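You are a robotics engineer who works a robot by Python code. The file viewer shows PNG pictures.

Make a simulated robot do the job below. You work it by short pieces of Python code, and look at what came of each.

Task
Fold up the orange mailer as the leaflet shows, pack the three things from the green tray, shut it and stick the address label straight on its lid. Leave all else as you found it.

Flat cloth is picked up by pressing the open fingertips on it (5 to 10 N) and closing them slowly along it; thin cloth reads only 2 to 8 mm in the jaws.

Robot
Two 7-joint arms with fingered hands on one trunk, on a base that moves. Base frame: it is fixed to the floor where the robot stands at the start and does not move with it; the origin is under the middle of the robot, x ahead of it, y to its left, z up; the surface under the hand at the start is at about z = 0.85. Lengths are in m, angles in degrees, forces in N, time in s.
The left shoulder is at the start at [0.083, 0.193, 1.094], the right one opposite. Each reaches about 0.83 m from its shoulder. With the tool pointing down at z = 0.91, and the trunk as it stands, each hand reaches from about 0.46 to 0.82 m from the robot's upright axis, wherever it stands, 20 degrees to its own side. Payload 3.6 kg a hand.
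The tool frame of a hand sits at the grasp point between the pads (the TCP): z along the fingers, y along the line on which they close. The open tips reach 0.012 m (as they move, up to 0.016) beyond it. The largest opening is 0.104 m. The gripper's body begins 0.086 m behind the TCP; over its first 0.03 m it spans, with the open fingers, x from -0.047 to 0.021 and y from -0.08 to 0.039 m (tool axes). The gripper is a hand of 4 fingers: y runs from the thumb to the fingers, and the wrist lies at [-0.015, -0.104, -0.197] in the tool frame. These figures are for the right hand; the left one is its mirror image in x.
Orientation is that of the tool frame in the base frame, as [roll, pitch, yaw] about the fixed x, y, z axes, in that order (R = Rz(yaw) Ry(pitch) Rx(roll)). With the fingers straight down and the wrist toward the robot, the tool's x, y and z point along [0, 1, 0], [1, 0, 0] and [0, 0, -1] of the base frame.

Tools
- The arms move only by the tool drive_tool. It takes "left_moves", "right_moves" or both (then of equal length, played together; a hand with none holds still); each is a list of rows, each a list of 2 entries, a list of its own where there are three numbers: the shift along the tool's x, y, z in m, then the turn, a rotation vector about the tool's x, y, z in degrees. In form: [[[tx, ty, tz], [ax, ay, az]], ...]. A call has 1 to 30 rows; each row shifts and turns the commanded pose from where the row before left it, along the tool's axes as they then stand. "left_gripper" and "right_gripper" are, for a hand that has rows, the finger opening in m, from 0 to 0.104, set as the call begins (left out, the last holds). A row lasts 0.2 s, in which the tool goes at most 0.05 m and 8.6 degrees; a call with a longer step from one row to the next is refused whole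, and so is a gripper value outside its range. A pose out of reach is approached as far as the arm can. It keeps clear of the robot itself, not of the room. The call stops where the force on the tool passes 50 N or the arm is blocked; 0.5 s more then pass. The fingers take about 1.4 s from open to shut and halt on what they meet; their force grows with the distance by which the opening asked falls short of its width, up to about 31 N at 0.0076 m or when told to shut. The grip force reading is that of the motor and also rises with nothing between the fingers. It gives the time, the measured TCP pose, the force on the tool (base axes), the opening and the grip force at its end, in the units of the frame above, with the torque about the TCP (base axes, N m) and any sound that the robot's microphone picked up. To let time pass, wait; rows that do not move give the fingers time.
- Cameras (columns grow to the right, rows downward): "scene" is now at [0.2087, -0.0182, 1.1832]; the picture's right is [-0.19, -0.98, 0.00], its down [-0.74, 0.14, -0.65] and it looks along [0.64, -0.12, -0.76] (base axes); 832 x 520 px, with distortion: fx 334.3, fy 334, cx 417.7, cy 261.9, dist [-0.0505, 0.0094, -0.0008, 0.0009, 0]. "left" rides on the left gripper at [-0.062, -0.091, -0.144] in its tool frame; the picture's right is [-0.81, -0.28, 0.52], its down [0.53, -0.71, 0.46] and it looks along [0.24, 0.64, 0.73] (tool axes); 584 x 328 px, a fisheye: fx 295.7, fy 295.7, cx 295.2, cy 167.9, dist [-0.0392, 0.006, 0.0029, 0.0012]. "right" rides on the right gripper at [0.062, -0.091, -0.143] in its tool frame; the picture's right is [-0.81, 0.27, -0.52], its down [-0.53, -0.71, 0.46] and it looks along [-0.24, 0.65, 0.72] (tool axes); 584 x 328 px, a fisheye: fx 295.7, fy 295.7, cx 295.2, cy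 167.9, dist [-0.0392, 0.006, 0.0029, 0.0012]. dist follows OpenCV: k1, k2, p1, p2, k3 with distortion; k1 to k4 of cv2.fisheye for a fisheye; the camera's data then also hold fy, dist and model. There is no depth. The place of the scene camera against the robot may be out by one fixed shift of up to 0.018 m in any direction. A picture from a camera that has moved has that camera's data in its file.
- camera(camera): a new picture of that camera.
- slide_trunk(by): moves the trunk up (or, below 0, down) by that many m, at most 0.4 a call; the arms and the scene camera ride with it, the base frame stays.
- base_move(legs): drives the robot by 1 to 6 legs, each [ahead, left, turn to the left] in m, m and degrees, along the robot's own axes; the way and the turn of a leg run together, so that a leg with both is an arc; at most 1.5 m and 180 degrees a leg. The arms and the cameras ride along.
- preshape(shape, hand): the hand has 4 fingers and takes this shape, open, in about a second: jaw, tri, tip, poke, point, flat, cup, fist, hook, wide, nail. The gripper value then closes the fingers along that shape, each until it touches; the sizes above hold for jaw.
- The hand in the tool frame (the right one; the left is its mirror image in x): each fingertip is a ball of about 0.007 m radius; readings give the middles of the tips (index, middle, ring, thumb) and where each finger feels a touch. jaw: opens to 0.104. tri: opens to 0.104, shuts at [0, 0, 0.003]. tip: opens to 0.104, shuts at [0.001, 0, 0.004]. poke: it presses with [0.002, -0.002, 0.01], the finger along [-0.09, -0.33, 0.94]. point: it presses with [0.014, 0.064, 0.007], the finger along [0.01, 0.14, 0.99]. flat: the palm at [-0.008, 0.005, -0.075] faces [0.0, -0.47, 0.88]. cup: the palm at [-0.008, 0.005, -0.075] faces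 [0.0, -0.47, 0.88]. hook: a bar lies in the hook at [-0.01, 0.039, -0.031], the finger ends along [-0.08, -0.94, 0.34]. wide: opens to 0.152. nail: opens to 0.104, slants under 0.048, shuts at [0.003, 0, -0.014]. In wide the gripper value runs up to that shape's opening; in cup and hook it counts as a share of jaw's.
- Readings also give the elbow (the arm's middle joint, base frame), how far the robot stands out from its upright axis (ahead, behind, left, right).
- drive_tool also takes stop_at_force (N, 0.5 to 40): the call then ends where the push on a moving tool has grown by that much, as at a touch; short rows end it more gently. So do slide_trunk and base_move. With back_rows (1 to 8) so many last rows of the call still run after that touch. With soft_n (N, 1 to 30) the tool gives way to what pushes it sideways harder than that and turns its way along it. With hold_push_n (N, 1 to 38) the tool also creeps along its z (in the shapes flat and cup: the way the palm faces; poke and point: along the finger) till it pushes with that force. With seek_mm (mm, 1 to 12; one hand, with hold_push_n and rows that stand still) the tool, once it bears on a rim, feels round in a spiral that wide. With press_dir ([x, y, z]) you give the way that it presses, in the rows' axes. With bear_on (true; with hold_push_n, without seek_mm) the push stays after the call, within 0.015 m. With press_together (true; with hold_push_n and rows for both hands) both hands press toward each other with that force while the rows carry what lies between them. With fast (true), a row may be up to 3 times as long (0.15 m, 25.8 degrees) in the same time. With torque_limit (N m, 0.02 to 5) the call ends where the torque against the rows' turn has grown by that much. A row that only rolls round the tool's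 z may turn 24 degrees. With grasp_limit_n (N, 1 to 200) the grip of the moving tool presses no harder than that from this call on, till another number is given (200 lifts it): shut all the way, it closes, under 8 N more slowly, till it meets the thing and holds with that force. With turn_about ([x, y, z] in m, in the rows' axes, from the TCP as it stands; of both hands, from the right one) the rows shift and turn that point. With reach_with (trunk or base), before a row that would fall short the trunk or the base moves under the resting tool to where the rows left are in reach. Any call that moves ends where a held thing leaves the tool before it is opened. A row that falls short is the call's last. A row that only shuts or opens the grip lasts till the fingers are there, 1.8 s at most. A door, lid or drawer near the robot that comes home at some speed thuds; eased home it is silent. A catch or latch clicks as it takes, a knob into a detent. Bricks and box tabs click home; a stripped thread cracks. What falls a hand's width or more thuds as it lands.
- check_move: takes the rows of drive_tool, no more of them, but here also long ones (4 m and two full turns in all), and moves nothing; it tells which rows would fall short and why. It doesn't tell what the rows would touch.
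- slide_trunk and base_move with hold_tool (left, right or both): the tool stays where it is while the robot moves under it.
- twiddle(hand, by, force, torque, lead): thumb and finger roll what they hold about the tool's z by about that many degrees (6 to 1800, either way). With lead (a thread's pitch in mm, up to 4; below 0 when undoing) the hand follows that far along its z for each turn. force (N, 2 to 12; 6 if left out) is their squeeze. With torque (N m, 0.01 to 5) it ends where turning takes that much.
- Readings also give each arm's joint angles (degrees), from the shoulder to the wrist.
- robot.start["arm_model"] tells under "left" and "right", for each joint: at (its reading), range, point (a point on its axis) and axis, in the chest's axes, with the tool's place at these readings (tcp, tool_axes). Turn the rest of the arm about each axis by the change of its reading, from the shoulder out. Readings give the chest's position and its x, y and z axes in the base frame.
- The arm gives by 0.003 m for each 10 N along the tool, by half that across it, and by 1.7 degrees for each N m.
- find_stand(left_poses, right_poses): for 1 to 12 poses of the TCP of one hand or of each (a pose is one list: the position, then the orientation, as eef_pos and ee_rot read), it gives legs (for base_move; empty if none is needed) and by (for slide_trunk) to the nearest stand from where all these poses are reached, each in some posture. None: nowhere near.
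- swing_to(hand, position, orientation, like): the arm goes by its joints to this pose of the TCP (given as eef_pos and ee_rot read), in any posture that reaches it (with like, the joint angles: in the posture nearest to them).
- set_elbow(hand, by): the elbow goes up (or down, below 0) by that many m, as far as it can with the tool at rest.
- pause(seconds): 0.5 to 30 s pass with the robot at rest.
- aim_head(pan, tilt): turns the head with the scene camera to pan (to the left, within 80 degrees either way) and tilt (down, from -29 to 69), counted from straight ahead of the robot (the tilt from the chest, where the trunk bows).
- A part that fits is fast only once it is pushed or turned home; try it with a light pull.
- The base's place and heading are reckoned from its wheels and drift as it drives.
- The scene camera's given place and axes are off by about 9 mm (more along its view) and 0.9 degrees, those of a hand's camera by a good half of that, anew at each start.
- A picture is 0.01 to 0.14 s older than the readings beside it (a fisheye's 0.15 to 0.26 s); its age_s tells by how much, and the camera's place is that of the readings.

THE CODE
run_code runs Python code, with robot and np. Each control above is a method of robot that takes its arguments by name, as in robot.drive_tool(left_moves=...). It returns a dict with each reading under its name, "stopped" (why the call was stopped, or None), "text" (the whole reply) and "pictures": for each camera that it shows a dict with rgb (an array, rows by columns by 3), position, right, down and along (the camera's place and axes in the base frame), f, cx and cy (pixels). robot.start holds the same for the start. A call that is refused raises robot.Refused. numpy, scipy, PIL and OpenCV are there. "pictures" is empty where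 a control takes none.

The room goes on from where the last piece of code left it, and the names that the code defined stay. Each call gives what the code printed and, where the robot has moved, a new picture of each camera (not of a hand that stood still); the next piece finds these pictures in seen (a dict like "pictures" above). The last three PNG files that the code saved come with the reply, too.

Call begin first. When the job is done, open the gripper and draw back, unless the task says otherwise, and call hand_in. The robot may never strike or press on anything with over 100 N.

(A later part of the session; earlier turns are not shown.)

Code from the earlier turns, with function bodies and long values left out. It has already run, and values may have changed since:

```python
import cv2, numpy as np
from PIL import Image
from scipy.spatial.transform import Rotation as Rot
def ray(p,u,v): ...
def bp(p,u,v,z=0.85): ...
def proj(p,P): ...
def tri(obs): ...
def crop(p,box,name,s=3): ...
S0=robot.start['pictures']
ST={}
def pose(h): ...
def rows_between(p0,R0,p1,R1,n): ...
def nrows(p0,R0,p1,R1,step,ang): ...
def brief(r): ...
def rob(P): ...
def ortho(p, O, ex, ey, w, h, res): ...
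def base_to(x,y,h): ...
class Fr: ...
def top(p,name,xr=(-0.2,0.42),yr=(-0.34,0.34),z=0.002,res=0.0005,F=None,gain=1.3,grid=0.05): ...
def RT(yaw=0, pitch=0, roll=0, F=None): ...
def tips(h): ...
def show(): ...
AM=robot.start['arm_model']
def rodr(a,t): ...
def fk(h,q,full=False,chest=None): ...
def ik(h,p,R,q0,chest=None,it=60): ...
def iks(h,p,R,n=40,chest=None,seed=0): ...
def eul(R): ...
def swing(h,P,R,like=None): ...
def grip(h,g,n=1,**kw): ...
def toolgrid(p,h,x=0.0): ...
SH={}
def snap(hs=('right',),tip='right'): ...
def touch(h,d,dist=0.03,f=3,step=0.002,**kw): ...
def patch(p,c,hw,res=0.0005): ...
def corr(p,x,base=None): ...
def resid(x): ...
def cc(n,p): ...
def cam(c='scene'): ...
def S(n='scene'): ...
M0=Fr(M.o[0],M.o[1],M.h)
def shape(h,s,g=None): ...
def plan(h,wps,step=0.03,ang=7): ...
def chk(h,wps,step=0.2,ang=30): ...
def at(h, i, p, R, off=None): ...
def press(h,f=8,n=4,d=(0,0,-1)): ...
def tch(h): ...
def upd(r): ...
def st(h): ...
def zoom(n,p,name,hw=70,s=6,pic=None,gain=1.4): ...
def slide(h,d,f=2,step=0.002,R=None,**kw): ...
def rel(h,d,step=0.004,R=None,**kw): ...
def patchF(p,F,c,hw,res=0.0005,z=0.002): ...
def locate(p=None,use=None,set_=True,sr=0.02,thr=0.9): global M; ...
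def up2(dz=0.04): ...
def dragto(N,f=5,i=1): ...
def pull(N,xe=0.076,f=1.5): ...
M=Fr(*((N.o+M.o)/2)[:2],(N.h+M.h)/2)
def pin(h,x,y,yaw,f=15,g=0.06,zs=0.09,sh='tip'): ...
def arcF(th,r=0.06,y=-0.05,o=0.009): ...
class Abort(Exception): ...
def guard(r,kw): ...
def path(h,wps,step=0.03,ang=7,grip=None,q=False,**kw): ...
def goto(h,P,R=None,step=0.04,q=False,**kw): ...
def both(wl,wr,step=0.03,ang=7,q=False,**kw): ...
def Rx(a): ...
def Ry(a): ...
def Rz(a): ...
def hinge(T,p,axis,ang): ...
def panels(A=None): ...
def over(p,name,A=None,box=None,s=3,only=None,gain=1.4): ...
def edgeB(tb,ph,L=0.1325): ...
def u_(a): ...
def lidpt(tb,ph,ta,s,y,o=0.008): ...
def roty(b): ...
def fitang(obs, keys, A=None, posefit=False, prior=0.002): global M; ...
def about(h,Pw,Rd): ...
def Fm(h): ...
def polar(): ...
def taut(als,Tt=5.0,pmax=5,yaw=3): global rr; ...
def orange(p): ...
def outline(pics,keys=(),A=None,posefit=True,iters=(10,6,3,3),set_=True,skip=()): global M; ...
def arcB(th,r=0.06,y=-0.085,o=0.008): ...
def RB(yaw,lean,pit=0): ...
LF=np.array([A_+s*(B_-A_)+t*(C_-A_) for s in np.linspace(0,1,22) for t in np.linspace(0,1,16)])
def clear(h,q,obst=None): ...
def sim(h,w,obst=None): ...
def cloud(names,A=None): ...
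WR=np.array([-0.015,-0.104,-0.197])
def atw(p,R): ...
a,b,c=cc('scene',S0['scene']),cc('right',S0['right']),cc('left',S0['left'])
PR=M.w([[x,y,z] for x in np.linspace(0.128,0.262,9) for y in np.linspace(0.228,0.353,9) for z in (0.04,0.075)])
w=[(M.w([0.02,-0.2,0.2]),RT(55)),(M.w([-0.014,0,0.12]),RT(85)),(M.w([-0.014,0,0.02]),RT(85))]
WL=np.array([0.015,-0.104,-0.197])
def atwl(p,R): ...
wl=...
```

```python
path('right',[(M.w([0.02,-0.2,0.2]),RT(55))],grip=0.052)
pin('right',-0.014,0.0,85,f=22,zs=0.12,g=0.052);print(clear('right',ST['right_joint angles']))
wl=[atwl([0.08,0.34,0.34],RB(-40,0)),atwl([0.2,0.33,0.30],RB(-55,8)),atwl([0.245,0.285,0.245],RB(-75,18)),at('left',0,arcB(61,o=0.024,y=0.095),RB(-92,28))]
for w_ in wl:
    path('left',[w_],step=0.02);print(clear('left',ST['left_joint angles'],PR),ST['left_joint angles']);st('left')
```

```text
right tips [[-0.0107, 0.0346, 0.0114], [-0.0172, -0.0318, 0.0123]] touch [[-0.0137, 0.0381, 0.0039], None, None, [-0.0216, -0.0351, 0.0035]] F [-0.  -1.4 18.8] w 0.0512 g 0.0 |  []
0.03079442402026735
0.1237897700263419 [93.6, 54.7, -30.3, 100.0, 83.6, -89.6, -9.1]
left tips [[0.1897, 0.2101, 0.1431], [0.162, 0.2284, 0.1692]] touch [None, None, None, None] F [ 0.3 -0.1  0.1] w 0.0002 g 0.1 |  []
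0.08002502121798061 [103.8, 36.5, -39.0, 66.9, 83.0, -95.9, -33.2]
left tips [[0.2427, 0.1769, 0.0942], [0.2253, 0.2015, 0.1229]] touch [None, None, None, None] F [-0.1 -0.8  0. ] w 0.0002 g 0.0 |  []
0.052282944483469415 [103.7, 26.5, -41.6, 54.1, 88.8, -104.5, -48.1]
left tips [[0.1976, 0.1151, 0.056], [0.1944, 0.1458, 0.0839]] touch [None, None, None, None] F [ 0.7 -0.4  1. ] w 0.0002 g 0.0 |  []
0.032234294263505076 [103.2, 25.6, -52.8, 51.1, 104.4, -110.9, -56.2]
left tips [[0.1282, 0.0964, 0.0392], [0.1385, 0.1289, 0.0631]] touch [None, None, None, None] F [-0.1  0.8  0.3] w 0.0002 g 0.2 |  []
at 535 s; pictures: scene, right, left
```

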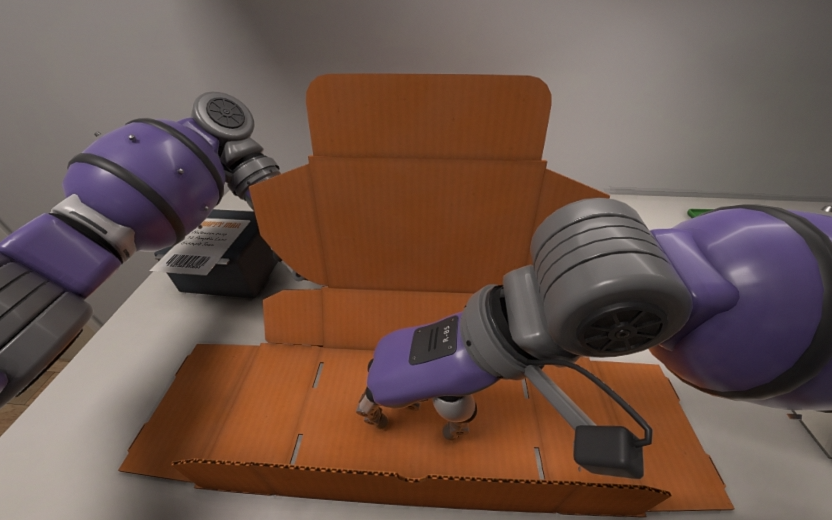

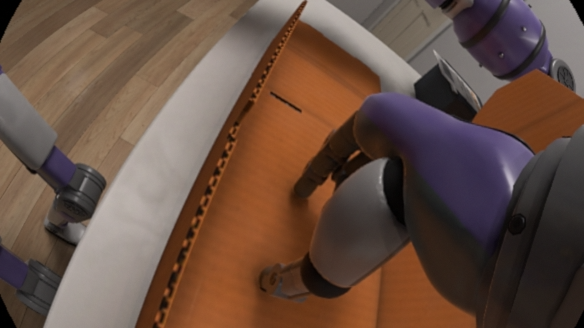

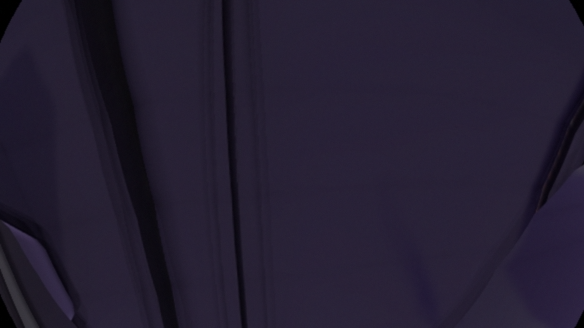

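```python
def leanB(th): return np.interp(th,[61,90,128],[28,20,12])
for th in (61,70,80,90,100,108):
    path('left',[at('left',0,arcB(th,r=0.058,y=0.092),RB(-92,leanB(th)))],step=0.004,stop_at_force=8);upd(robot.pause(seconds=0.5));print(th,round(clear('left',ST['left_joint angles'],PR),3),end=' ');st('left')
    if ST['stopped']: break
st('right')
a=cam();A=outline([a],['B','L'],dict(B=th,L=0),set_=False);over(a,'a.png',A)
```

```text
61 0.041 left tips [[0.111, 0.0927, 0.0485], [0.1216, 0.1254, 0.073]] touch [None, None, None, None] F [ 0.1  0.4 -0.2] w 0.0002 g 0.1 |  []
70 0.047 left tips [[0.105, 0.0903, 0.0522], [0.1147, 0.1233, 0.0771]] touch [[0.1, 0.0904, 0.0541], None, None, None] F [ 0.7 -0.  -0.3] w 0.0001 g 0.2 |  []
80 0.053 left tips [[0.0953, 0.092, 0.0563], [0.1036, 0.125, 0.0818]] touch [[0.0899, 0.0911, 0.0544], None, None, None] F [ 1.2 -0.7 -0.1] w 0.0 g 0.2 |  []
90 0.061 left tips [[0.0867, 0.0933, 0.0588], [0.0918, 0.1251, 0.0848]] touch [[0.08, 0.0887, 0.0556], None, None, None] F [ 4.3 -0.7 -0.7] w 0.0961 g 0.0 |  []
100 0.065 left tips [[0.0765, 0.0942, 0.0572], [0.0801, 0.1249, 0.0845]] touch [[0.0693, 0.0883, 0.0536], None, None, None] F [ 7.9  1.4 -1.3] w 0.0961 g 0.1 |  []
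108 0.069 left tips [[0.0629, 0.09, 0.0611], [0.0683, 0.1231, 0.0872]] touch [[0.0569, 0.0855, 0.0571], None, None, None] F [ 7.9  2.  -0.2] w 0.0001 g 0.1 |  []
right tips [[-0.0114, 0.035, 0.0108], [-0.0185, -0.031, 0.0108]] touch [[-0.0148, 0.0378, 0.0024], None, None, [-0.0223, -0.0347, 0.002]] F [-1.4 -1.9 22.4] w 0.0504 g 0.0 |  []
{'B': 107.3, 'L': -7.3} pose [-2.2  1.9  1. ] n [217] med 0.44
box (90, 92, 762, 520) scale 2
at 546 s; pictures: scene, right, left, a.png
```

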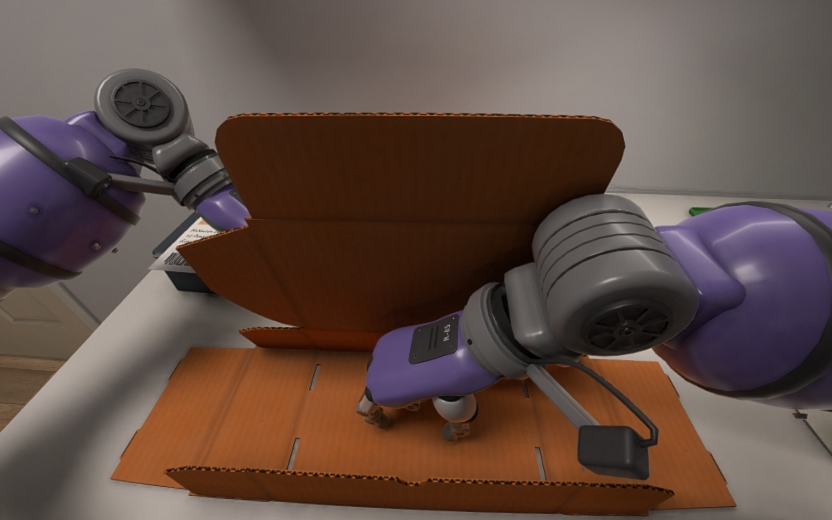

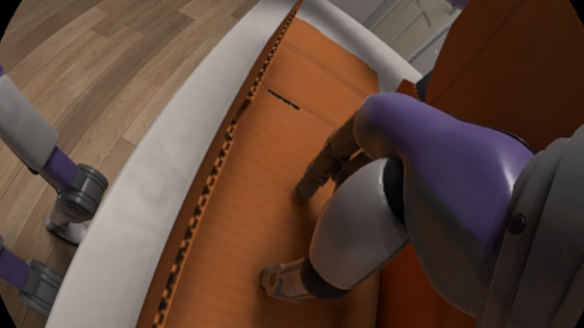

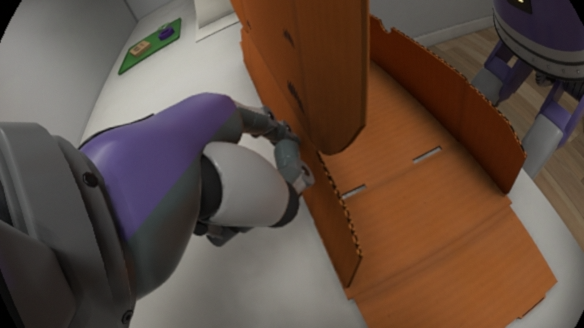

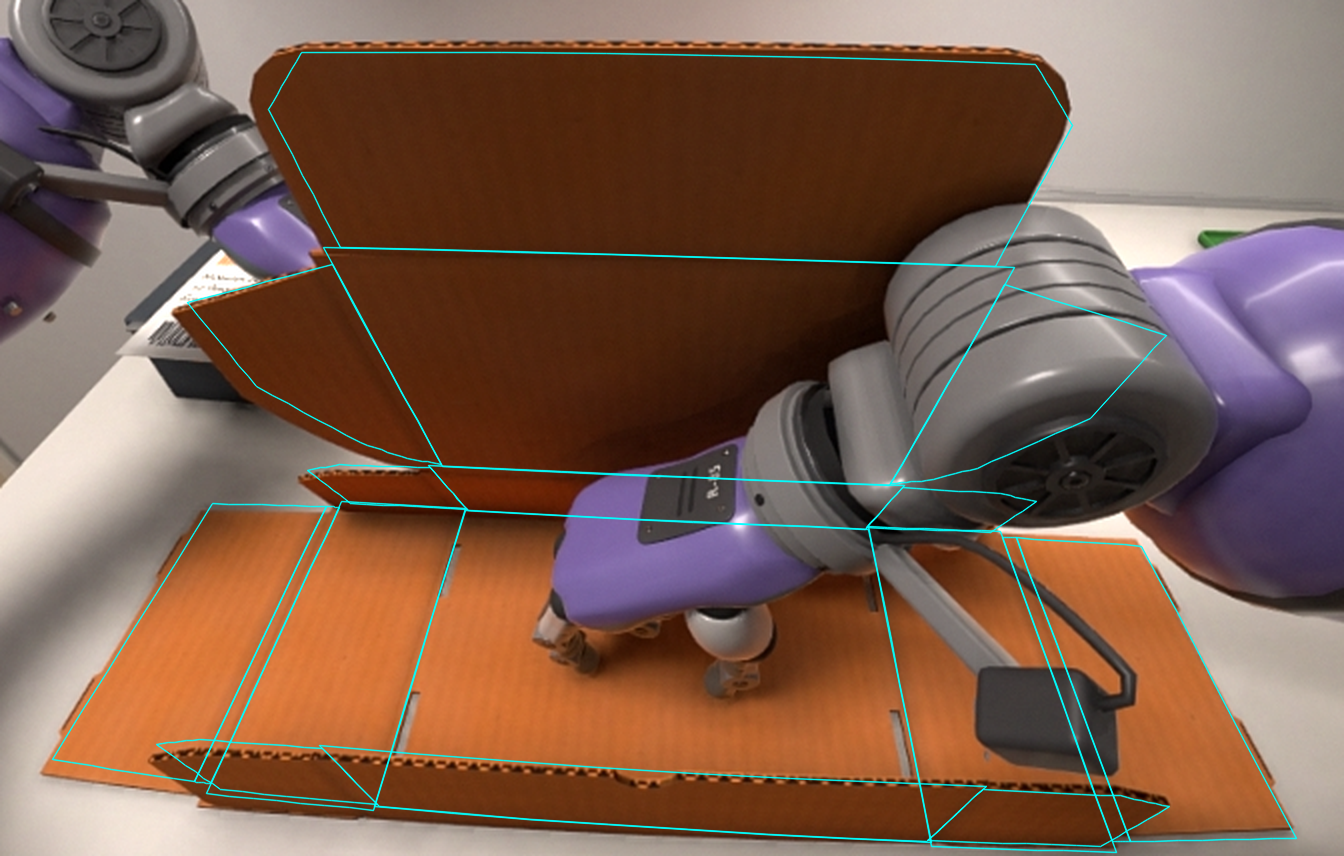

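```python
outline([a],['B','L'],dict(B=107,L=-7))
press('right',30);st('right')
for th in (114,120,125,129):
    path('left',[at('left',0,arcB(th,r=0.059,y=0.088),RB(-92,leanB(th)))],step=0.003,stop_at_force=8);upd(robot.pause(seconds=0.5));print(th,round(clear('left',ST['left_joint angles'],PR),3),end=' ');st('left')
    if ST['stopped']: break
st('right')
a=cam();b=cam('left');A=outline([a,b],['B','L'],dict(B=th-2,L=-30));over(a,'a.png');over(b,'b.png',box=(200,0,584,328),s=3,only=['B','L','T','Wl','eBl','base','F'])
```

```text
{'B': 108.3, 'L': -10.6} pose [-2.2  1.2  1. ] n [231] med 0.42
right tips [[-0.0086, 0.0341, 0.0108], [-0.0169, -0.0318, 0.0104]] touch [[-0.0109, 0.0373, 0.0026], None, None, [-0.0209, -0.0347, 0.0028]] F [-1.3 -3.1 28.6] w 0.0508 g 0.0 |  []
114 0.073 left tips [[0.0623, 0.0876, 0.063], [0.0658, 0.1215, 0.088]] touch [[0.056, 0.0818, 0.0586], None, None, None] F [6.7 1.1 0.3] w 0.096 g 0.0 |  []
120 0.074 left tips [[0.0574, 0.0862, 0.0595], [0.0611, 0.1204, 0.0857]] touch [[0.051, 0.0819, 0.0552], None, None, None] F [6.2 0.5 4.5] w 0.0 g 0.1 |  []
125 0.076 left tips [[0.0523, 0.0867, 0.0562], [0.0543, 0.1209, 0.0833]] touch [[0.0454, 0.0804, 0.0525], None, None, None] F [ 7.5 -0.9  7.5] w 0.0 g 0.0 |  []
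129 0.077 left tips [[0.0456, 0.0868, 0.0538], [0.0483, 0.1209, 0.0804]] touch [[0.0402, 0.0808, 0.0501], None, None, None] F [ 9.7 -3.8  7.7] w 0.0 g 0.1 |  []
right tips [[-0.0115, 0.0244, 0.0112], [-0.0169, -0.0311, 0.0106]] touch [[-0.0151, 0.0272, 0.003], None, None, [-0.0216, -0.0345, 0.0038]] F [-3.7 -2.7 30.1] w 0.0442 g 2.6 |  []
{'B': 127.7, 'L': -37.0} pose [0.1 1.1 0.1] n [205, 138] med 0.67
box (83, 105, 757, 520) scale 2
box (200, 0, 584, 328) scale 3
at 554 s; pictures: scene, right, left, a.png, b.png
```

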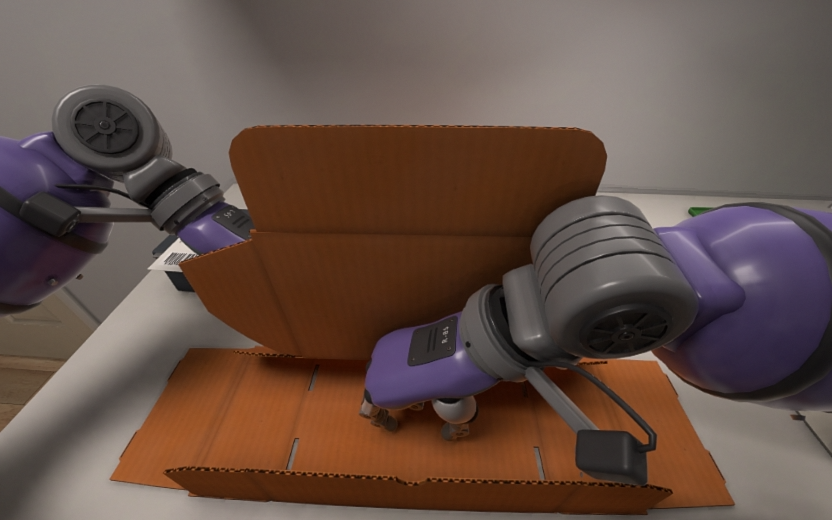

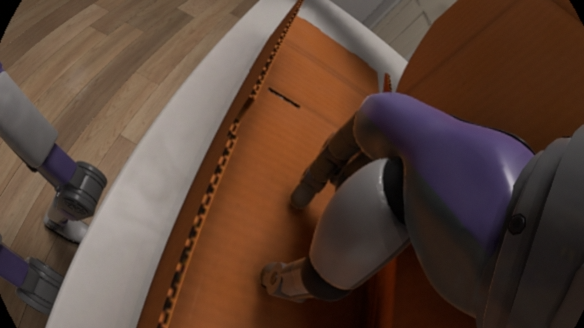

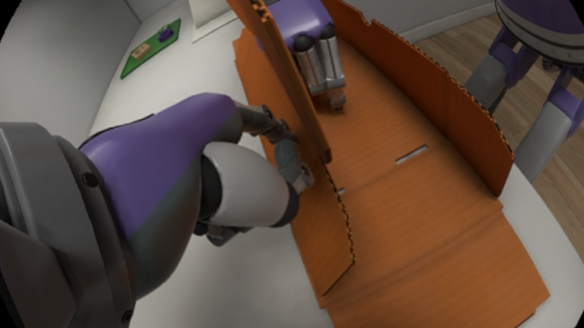

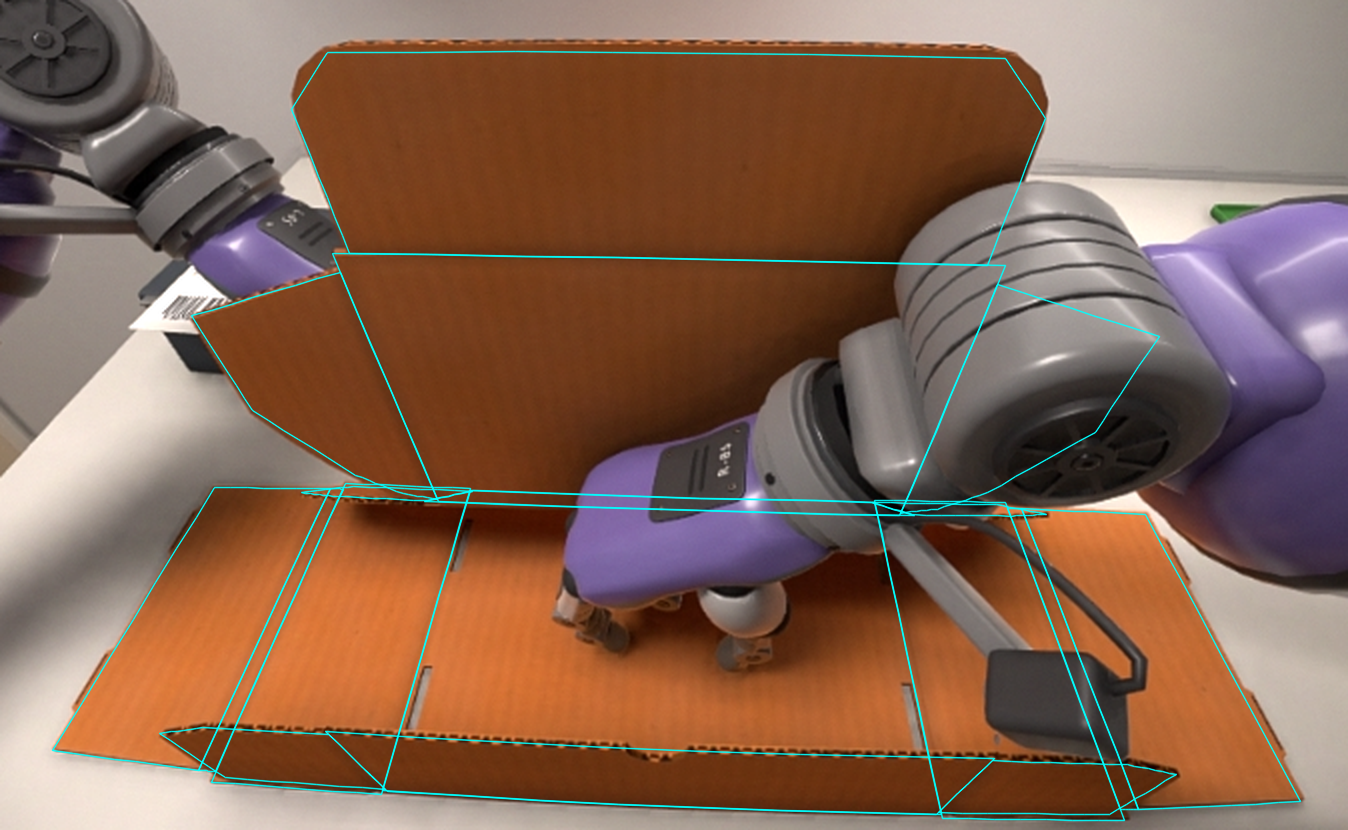

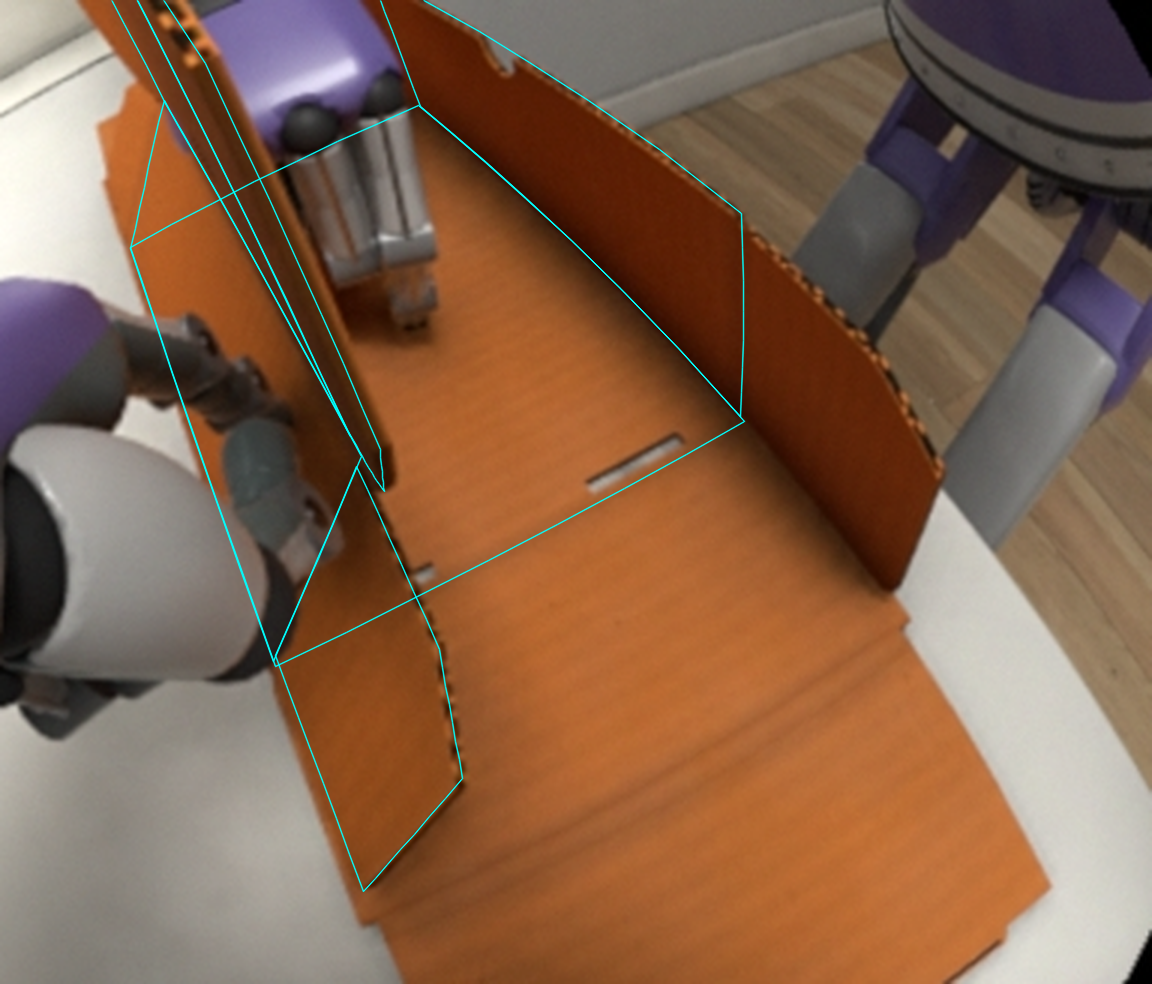

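```python
path('left',[at('left',0,arcB(th,r=0.059,y=0.09),RB(-92,l)) for th,l in ((120,16),(110,20),(100,24),(90,26),(80,28),(70,28))],step=0.005)
press('right',15);st('left');st('right')
a=cam();b=cam('left');A=outline([a,b],['B','L','T'],dict(B=90,L=-8));over(a,'a.png');over(b,'b.png',box=(200,0,584,328),s=3,only=['B','L','T','Wl','eBl','base','F'])
```

```text
left tips [[0.0974, 0.0938, 0.0459], [0.1092, 0.1252, 0.0714]] touch [None, None, None, None] F [-0.2 -0.2  0.1] w 0.0 g 0.0 |  []
right tips [[-0.0113, 0.027, 0.0114], [-0.017, -0.0319, 0.011]] touch [[-0.0137, 0.0295, 0.0022], None, None, [-0.0218, -0.0372, 0.0021]] F [-1.1 -2.3 18.6] w 0.0457 g 0.3 |  []
{'B': 91.4, 'L': -11.4, 'T': -0.4} pose [-0.  -0.5  0.1] n [252, 112] med 0.63
box (84, 44, 758, 520) scale 2
box (200, 0, 584, 328) scale 3
at 558 s; pictures: scene, left, a.png, b.png
```

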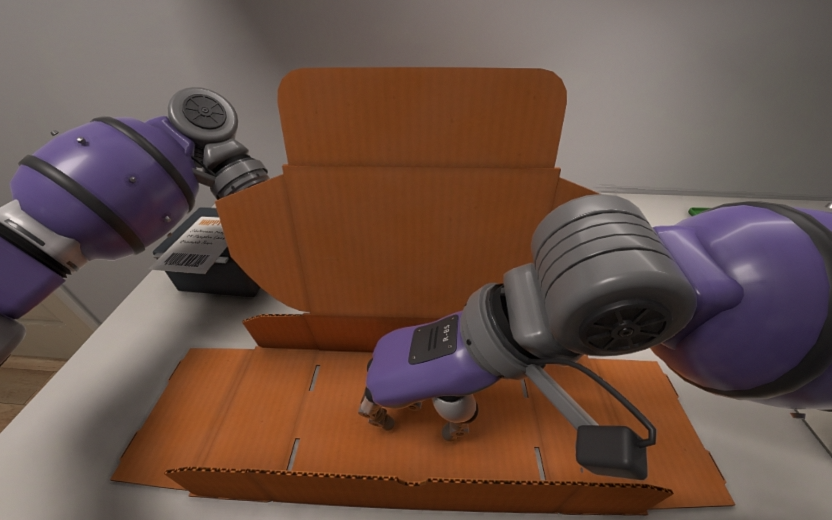

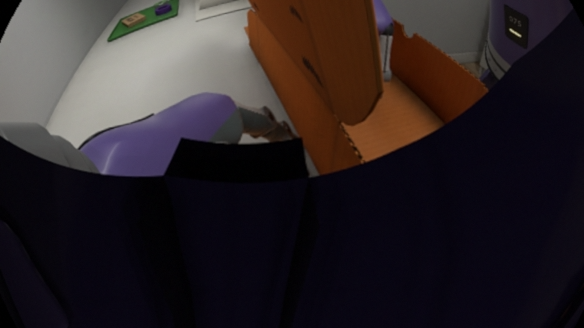

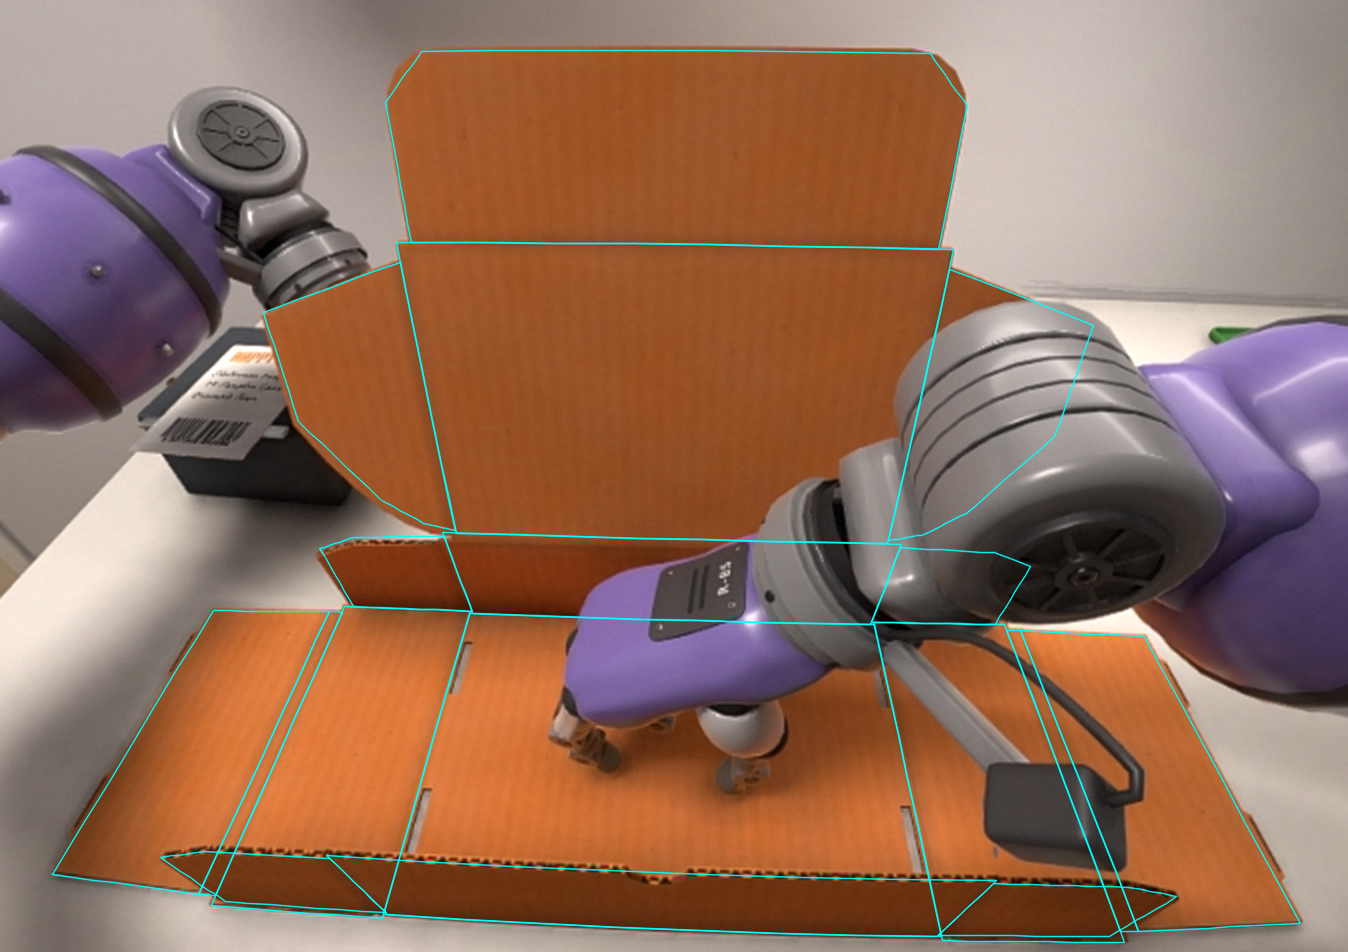

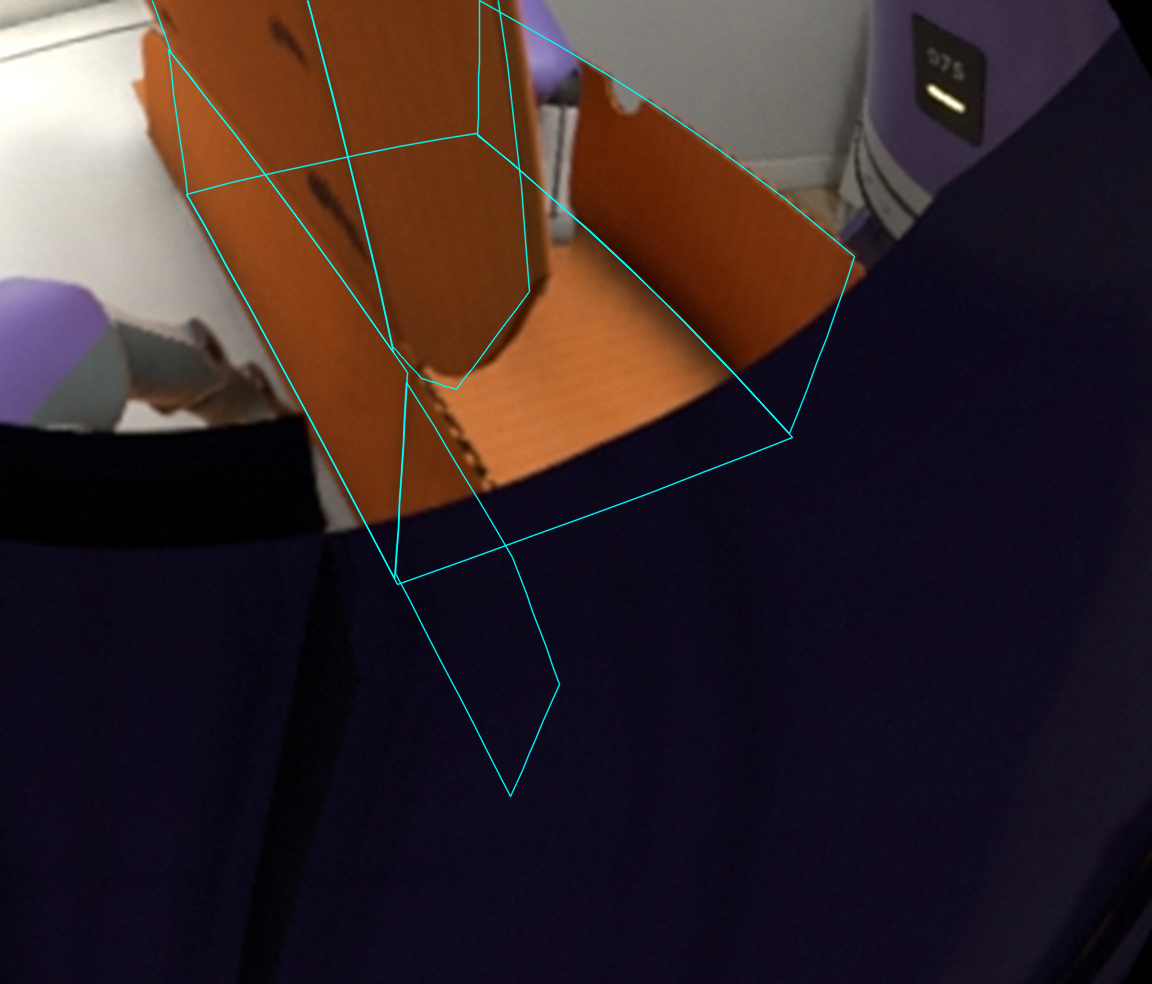

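```python
tiles=[]
for key in [('poke',None),('point',None),('jaw',0.06),('jaw',0.0),('tip',0.0),('nail',0.04)]:
    a,(P,R),ft=SH[key]; q=cc('scene',a); q['rgb']=np.clip(a['rgb']*1.7,0,255).astype(np.uint8); res=0.0004
    im=ortho(q,P+R.apply([0.005,0.09,-0.17]),R.apply([0,-1,0]),R.apply([0,0,1]),0.2,0.2,res)
    for y in np.arange(-0.1,0.09,0.02):
        cv2.putText(im,'%d'%round(y*1000),(int((0.09-y)/res)-10,495),0,0.4,(0,0,255),1)
        for z in np.arange(-0.16,0.03,0.02):
            cv2.drawMarker(im,(int(round((0.09-y)/res)),int(round((z+0.17)/res))),(0,0,255),cv2.MARKER_CROSS,5,1)
    for z in np.arange(-0.16,0.03,0.02): cv2.putText(im,'%d'%round(z*1000),(0,int((z+0.17)/res)+4),0,0.4,(0,0,255),1)
    for t in ft: cv2.circle(im,(int((0.09-t[1])/res),int((t[2]+0.17)/res)),17,(0,255,0),1)
    tiles.append(im)
print(R.inv().apply(q['position']-P))
Image.fromarray(np.vstack([np.hstack(tiles[i:i+3]) for i in (0,3)])).save('a.png')
```

```text
[ 0.2635  0.0045 -0.2255]
at 558 s; pictures: a.png
```

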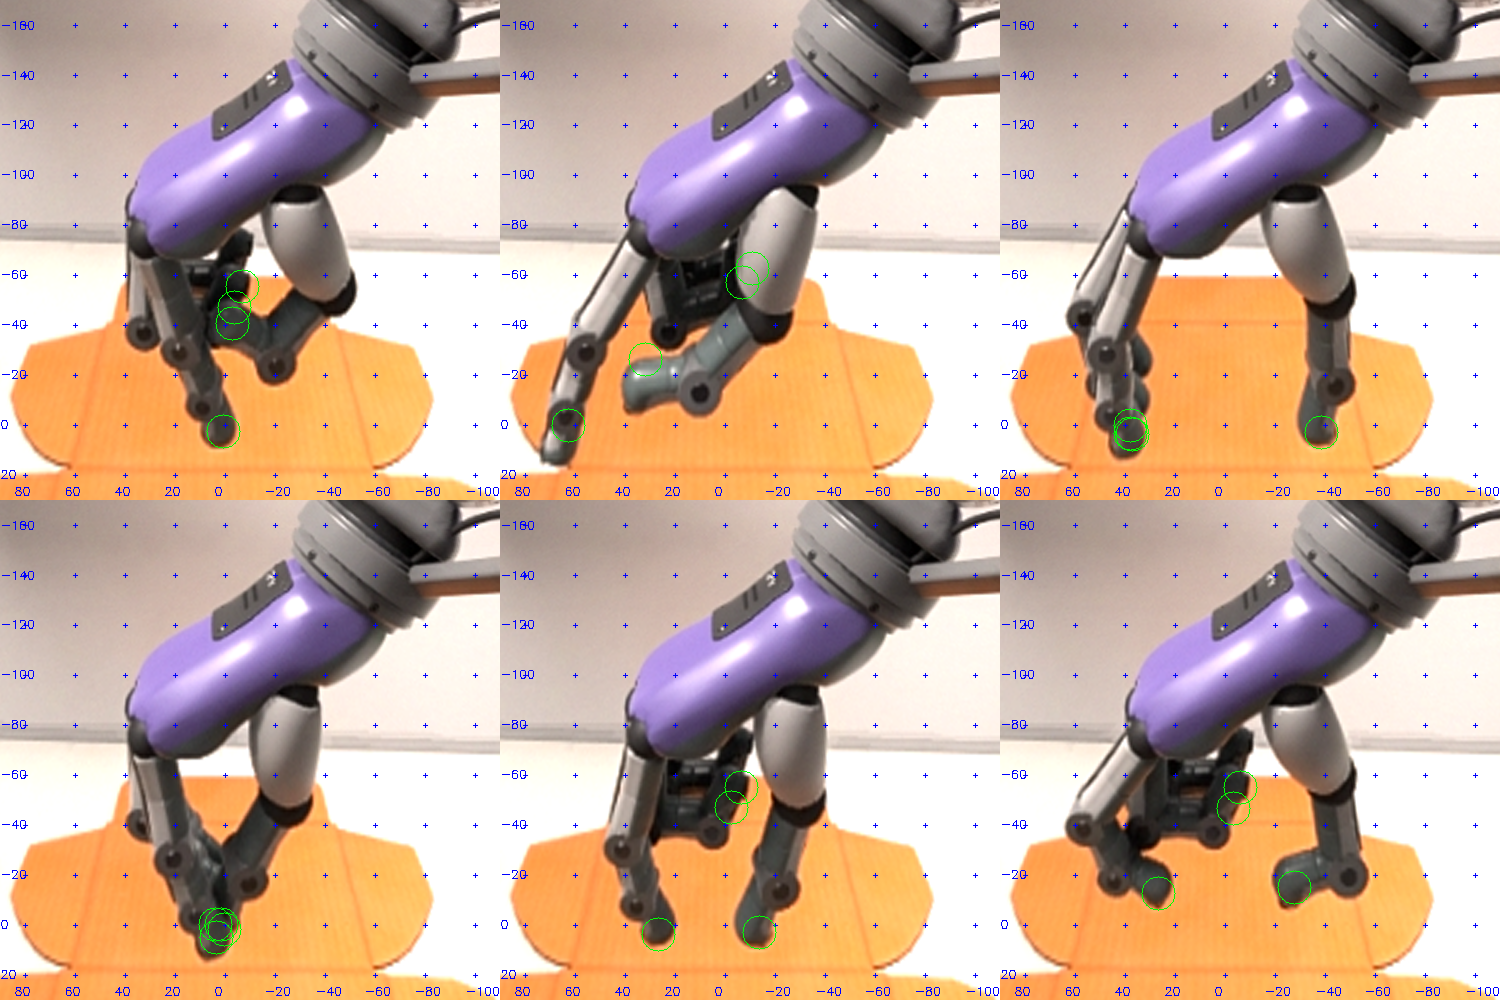

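```python
def handmodel(h,sh=None,g=None):
    sh=sh or ST[h+'_shape']; C={}
    ft=np.array(ST[h+'_fingertips'])*([1,1,1] if h=='right' else [-1,1,1])
    cur_m=[(-.011,.035,-.078),(-.01,.033,-.031),(-.01,.004,-.031),(-.009,-.004,-.047)]
    cur_r=[(-.031,.033,-.08),(-.028,.029,-.036),(-.027,.002,-.038),(-.025,-.007,-.055)]
    tb=(.008,-.026,-.098); im=(.009,.033,-.08)
    if sh=='poke':
        C['index']=[im,(.005,.019,-.037),(.003,.009,-.014),(.002,.0006,.0025)];C['thumb']=[tb,(.006,-.042,-.057),(.006,-.02,-.03),(.006,-.003,-.041)];C['middle']=cur_m;C['ring']=cur_r
    elif sh=='point':
        C['index']=[im,(.0115,.053,-.041),(.013,.06,-.017),(.0135,.063,0)];C['thumb']=[tb,(.014,-.019,-.048),(.017,.008,-.027),(.018,.032,-.026)]
        C['middle']=[(-.011,.035,-.078),(-.01,.02,-.031),(-.01,-.005,-.04),(-.01,-.007,-.057)];C['ring']=[(-.031,.033,-.08),(-.028,.017,-.037),(-.026,-.007,-.045),(-.025,-.011,-.063)]
    else:
        if g is None: g=ST[h+'_gripper_width']
        y=g/2+0.007
        if sh=='nail' and g<0.052:
            C['index']=[im,(.005,.043+.55*y,-.045),(.003,y+.016,-.023),(.001,y,-.014)];C['thumb']=[tb,(.003,-.03-.5*y,-.058),(.002,-y-.022,-.026),(.001,-y,-.015)]
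        else:
            xi=.006 if sh in('jaw','tri') else 0.0
            C['index']=[im,(.006,.022+.66*y,-.036),(xi,y+.008,-.013),(xi,y,.0035)];C['thumb']=[tb,(.003,-.02-.55*y,-.052),(0,-y-.008,-.021),(0,-y,.003)]
        C['middle']=[(-.011,.035,-.078),(-.011,.028+.66*y,-.035),(-.011,y+.009,-.012),(-.011,y,.004)] if sh in('jaw','tri') else cur_m
        C['ring']=[(-.031,.033,-.08),(-.029,.022+.66*y,-.038),(-.028,y+.008,-.016),(-.028,y,0)] if sh=='jaw' else cur_r
    Sp=[]
    for n,c in C.items():
        rs=[.013,.012,.0085,.007] if n=='thumb' else [.01,.008,.007,.0065]; c=np.array(c)
        for i in range(3):
            for t in np.linspace(0,1,5): Sp.append((n+str(i),c[i]+(c[i+1]-c[i])*t,rs[i]+(rs[i+1]-rs[i])*t))
    for x in (-.03,-.012,.006):
        for t in np.linspace(0,1,5): Sp.append(('palm',np.array([x,.022-.06*t,-.09-.036*t]),.017))
    Sp+=[('cuff',np.array([-.015,-.058,-.142]),.036),('cuff',np.array([-.015,-.08,-.17]),.04),('wrist',np.array([-.015,-.104,-.197]),.053)]
    return [s[0] for s in Sp],np.array([s[1] for s in Sp])*([1,1,1] if h=='right' else [-1,1,1]),np.array([s[2] for s in Sp])
def dpoly(X_,v):
    n=np.cross(v[1]-v[0],v[-1]-v[0]);n/=np.linalg.norm(n); d=(X_-v[0])@n; Q=X_-d[:,None]*n
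    sg=[];de=[]
    for i in range(len(v)):
        a,b=v[i],v[(i+1)%len(v)]; sg.append(np.cross(b-a,Q-a)@n); t=np.clip((X_-a)@(b-a)/((b-a)@(b-a)),0,1); de.append(np.linalg.norm(X_-a-t[:,None]*(b-a),axis=1))
    sg=np.array(sg); ins=(sg>=0).all(0)|(sg<=0).all(0)
    return np.where(ins,np.abs(d),np.min(de,0))
def spheres(h,P,R,q=None,sh=None,g=None):
    N_,C,r=handmodel(h,sh,g); C=P+R.apply(C)
    if q is not None:
        _,_,pts,_=fk(h,q,True); el,wr=pts[3],pts[5]
        ex=[(el+(wr-el)*t,r_) for t,r_ in [(0,.055),(.2,.052),(.35,.065),(.5,.07),(.65,.07),(.8,.06)]]
        N_=N_+['forearm']*len(ex); C=np.vstack([C,[e[0] for e in ex]]); r=np.r_[r,[e[1] for e in ex]]
    return N_,C,r
QS={}
def coll(h,P,R,A=None,sh=None,g=None,lim=0.008,other=None,reset=False,tag=''):
    if reset or h not in QS: QS[h]=np.array(ST[h+'_joint angles'])
    q,e=ik(h,P,R,QS[h]); QS[h]=q
    N_,C,r=spheres(h,P,R,q,sh,g); X_=M.l(C); out=[]
    D={n:dpoly(X_,v)-r-0.001 for n,v in panels(A).items()}
    D['table']=np.where(M0.l(C)[:,0]>-0.17-r+0.065*M0.l(C)[:,1],X_[:,2]-r,1)
    for n,ob in (('leaflet',LF),('printer',PR)): D[n]=np.linalg.norm(C[:,None]-ob[None],axis=2).min(1)-r-0.008
    o='left' if h=='right' else 'right'
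    if other is None: other=(*pose(o),ST[o+'_joint angles'])
    if other:
        _,C2,r2=spheres(o,*other); D['otherhand']=(np.linalg.norm(C[:,None]-C2[None],axis=2)-r2[None]).min(1)-r
    for n,d in D.items():
        best={}
        for i in np.where(d<lim)[0]:
            k=N_[i] if N_[i] in('index2','thumb2') else N_[i].rstrip('012'); best[k]=min(best.get(k,1),d[i])
        if best: out.append(n+':'+','.join('%s %.0f'%(k,v*1000) for k,v in best.items()))
    lo,hi=np.array(AM[h]['range']).T; m=np.minimum(q-lo,hi-q)
    print(tag,'ikerr %.3f lim j%d %.0f |'%(e,m.argmin()+1,m.min()),' ; '.join(out))
def earpt(sx,sy,e,r=0.055,z=0.04,o=0.008):
    e=np.radians(e); return np.array([sx*(0.0765-r*np.sin(e)+o*np.cos(e)),sy*(0.117+r*np.cos(e)+o*np.sin(e)),z])
def eyaw(e): return np.interp(e,[0,30,70,122],[72,72,80,88])
first=True
for e in (-15,0,15,30,50,70,90,110,122):
    P,R=at('left',0,earpt(1,1,e,r=0.058),RT(-eyaw(e),np.interp(e,[0,90],[14,20])))
    coll('left',P,R,dict(eBl=max(e,0)),reset=first,tag=e);first=False
```

```text
-15 ikerr 0.000 lim j4 40 | printer:ring -4
0 ikerr 0.000 lim j4 37 | eBl:index 0,index2 1
15 ikerr 0.000 lim j4 34 | eBl:index 3,index2 3
30 ikerr 0.000 lim j4 31 | eBl:index 4,index2 2
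50 ikerr 0.000 lim j4 30 | eBl:index 6,index2 2
70 ikerr 0.000 lim j4 29 | eBl:index 8,index2 1
90 ikerr 0.000 lim j4 29 | eBl:index2 0
110 ikerr 0.000 lim j4 29 | eBl:index 7,index2 -1
122 ikerr 0.000 lim j4 30 | eBl:index 5,index2 -1 ; Wl:ring 2,palm -1
at 558 s; pictures: none, as the robot has not moved
```

```python
def collpath(h,w,As=None,n=2,**kw):
    p0,R0=pose(h);first=True
    for i,(P,R) in enumerate(w):
        R=R0 if R is None else R
        for t in np.linspace(1/n,1,n):
            coll(h,p0+(P-p0)*t,R0*Rot.from_rotvec((R0.inv()*R).as_rotvec()*t),As[i] if As else None,reset=first,tag='%d:%.1f'%(i,t),**kw);first=False
        p0,R0=P,R
w0=[at('left',0,[0.094,0.13,0.05],RB(-90,20)),at('left',0,[0.092,0.165,0.052],RB(-84,6,4)),at('left',0,[0.088,0.177,0.046],RB(-72,0,12))]
collpath('left',w0)
def earpose(e): return at('left',0,earpt(1,1,e,r=0.058,z=0.042),RB(-np.interp(e,[0,70,122],[72,78,82]),np.interp(e,[0,60,122],[0,-3,-10]),np.interp(e,[0,90],[13,18])))
es=(0,15,30,50,70,90,110,122)
for e in es: coll('left',*earpose(e),dict(eBl=e),tag=e)
```

```text
0:0.5 ikerr 0.000 lim j6 12 | 
0:1.0 ikerr 0.000 lim j6 15 | 
1:0.5 ikerr 0.000 lim j6 21 | printer:middle 1,ring -5
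1:1.0 ikerr 0.000 lim j6 29 | printer:middle 6,ring -7
2:0.5 ikerr 0.000 lim j6 39 | printer:ring -3
2:1.0 ikerr 0.000 lim j4 38 | eBl:index 5,index2 5 ; printer:ring 7
0 ikerr 0.000 lim j4 37 | eBl:index 0,index2 1
15 ikerr 0.000 lim j4 35 | eBl:index 3,index2 3
30 ikerr 0.000 lim j4 32 | eBl:index 4,index2 2
50 ikerr 0.000 lim j4 28 | eBl:index 6,index2 2
70 ikerr 0.000 lim j4 25 | eBl:index 7,index2 1
90 ikerr 0.000 lim j4 22 | eBl:index 8,index2 0
110 ikerr 0.000 lim j4 20 | eBl:index 7,index2 -1
122 ikerr 0.000 lim j4 20 | eBl:index 7,index2 -1
at 558 s; pictures: none, as the robot has not moved
```

```python
Mp=Fr(*M0.w([-0.042,0.0068,0])[:2],M0.h-2.5)
PR=Mp.w([[x,y,z] for x in np.linspace(0.158,0.256,11) for y in np.linspace(0.234,0.347,11) for z in (0.02,0.045,0.067)]+[[x,y,0.069] for x in (0.132,0.145) for y in np.linspace(0.26,0.33,8)])
collpath('left',w0)
path('left',w0,step=0.006,stop_at_force=3);st('left')
if ST['stopped']: raise Abort('touch')
for ee in ((0,15,30),(45,60),(75,90)):
    path('left',[earpose(e) for e in ee],step=0.005,stop_at_force=6);upd(robot.pause(seconds=0.5));print(ee[-1],end=' ');st('left')
    if ST['stopped']: break
over(cam(),'a.png',dict(eBl=90),only=['B','eBl','Sl','base','Wl'])
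```

```text
0:0.5 ikerr 0.000 lim j6 12 | 
0:1.0 ikerr 0.000 lim j6 15 | 
1:0.5 ikerr 0.000 lim j6 21 | 
1:1.0 ikerr 0.000 lim j6 29 | 
2:0.5 ikerr 0.000 lim j6 39 | 
2:1.0 ikerr 0.000 lim j4 38 | eBl:index 5,index2 5
left tips [[0.0889, 0.1775, 0.0467], [0.0745, 0.2117, 0.0666]] touch [None, None, None, None] F [ 0.   0.1 -0.3] w 0.0 g 0.1 |  []
30 left tips [[0.0593, 0.1722, 0.0403], [0.0428, 0.2075, 0.0584]] touch [[0.0557, 0.1691, 0.0378], None, None, None] F [5.6 2.5 0.3] w 0.0963 g 0.1 |  []
60 left tips [[0.0394, 0.1625, 0.0456], [0.0257, 0.201, 0.0608]] touch [[0.0351, 0.1548, 0.0439], None, None, None] F [ 4.6  1.8 -0. ] w 0.0 g 0.1 |  []
90 left tips [[0.0385, 0.1612, 0.0461], [0.0238, 0.1994, 0.0605]] touch [[0.0341, 0.1549, 0.0429], None, None, None] F [6.  1.9 1.7] w 0.096 g 0.0 |  []
box (162, 146, 580, 520) scale 2
at 570 s; pictures: scene, left, a.png
```

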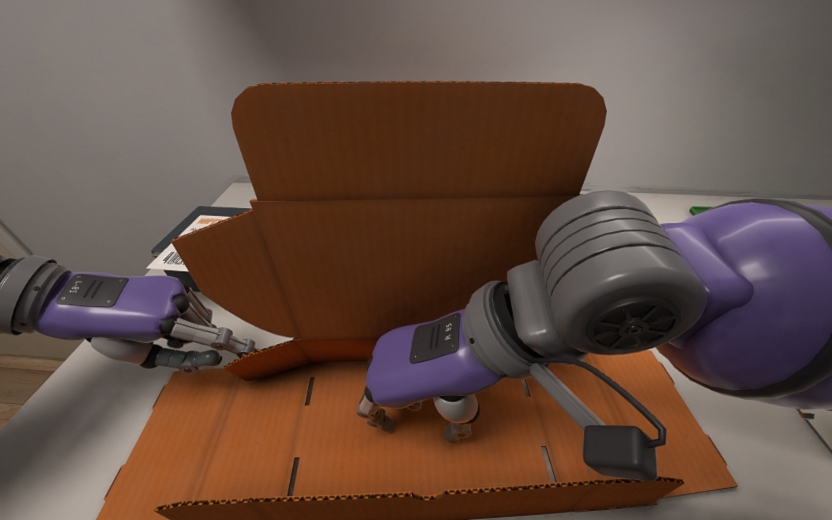

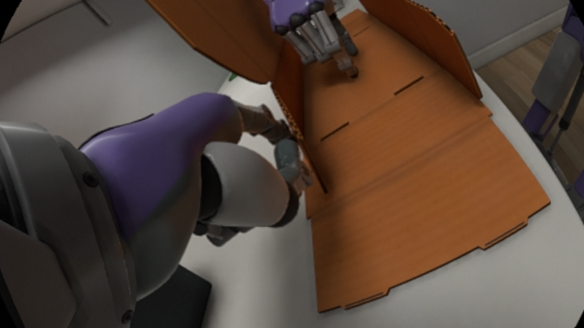

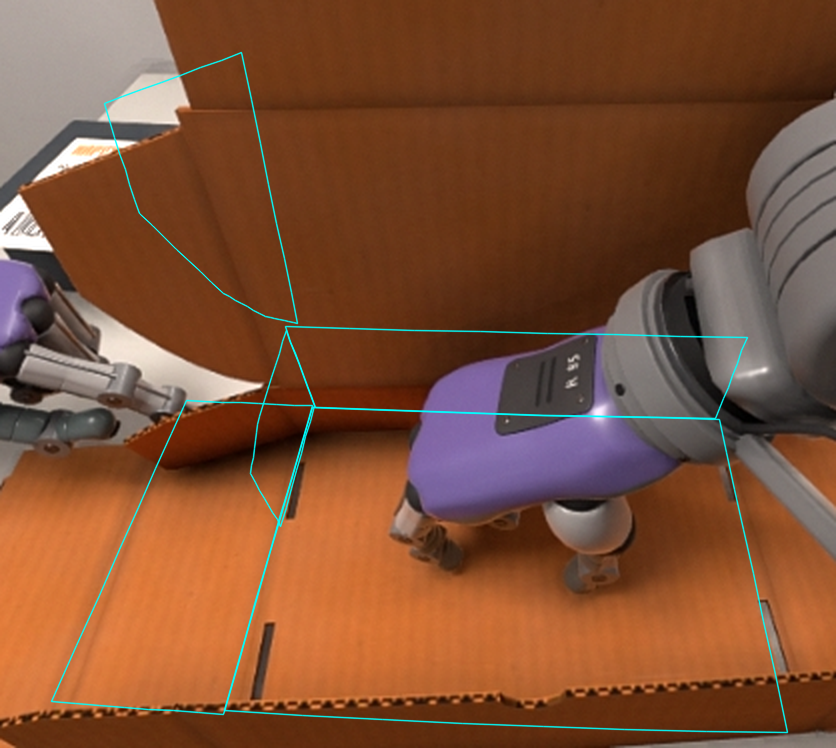

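```python
path('left',[at('left',0,[0.06,0.18,0.047],pose('left')[1]),at('left',0,[0.082,0.2,0.05],RB(-65,0,12)),at('left',0,[0.06,0.22,0.09],RB(-60,0,12))],step=0.006);st('left');st('right')
robot.aim_head(pan=0,tilt=52)
a=cam();b=cam('left');M=Fr(M.o[0],M.o[1],M.h+4)
A=outline([a,b],['B','L','eBl'],dict(B=91,L=-11,eBl=5),iters=(14,10,6,3,3));over(a,'a.png');over(b,'b.png',box=(200,0,584,328),s=3,only=['B','L','T','Wl','eBl','base','F','Sl','Il'])
print(M0.l(M.o),M.h-M0.h)
```

```text
left tips [[0.0553, 0.217, 0.0881], [0.0334, 0.2476, 0.1079]] touch [None, None, None, None] F [-0.6 -1.  -0.3] w 0.096 g 0.0 |  []
right tips [[-0.0085, 0.0297, 0.0128], [-0.0163, -0.0345, 0.0133]] touch [[-0.0121, 0.0311, 0.0036], None, None, [-0.0207, -0.0375, 0.0037]] F [-2.  -1.7 16.8] w 0.0488 g 0.4 |  []
{'B': 95.1, 'L': -14.7, 'eBl': 5.5} pose [-8.8 -3.   0.6] n [232, 132] med 0.47
box (94, 0, 737, 453) scale 2
box (200, 0, 584, 328) scale 3
[-0.0527  0.0052  0.    ] 3.266174268021743
at 575 s; pictures: scene, left, a.png, b.png
```

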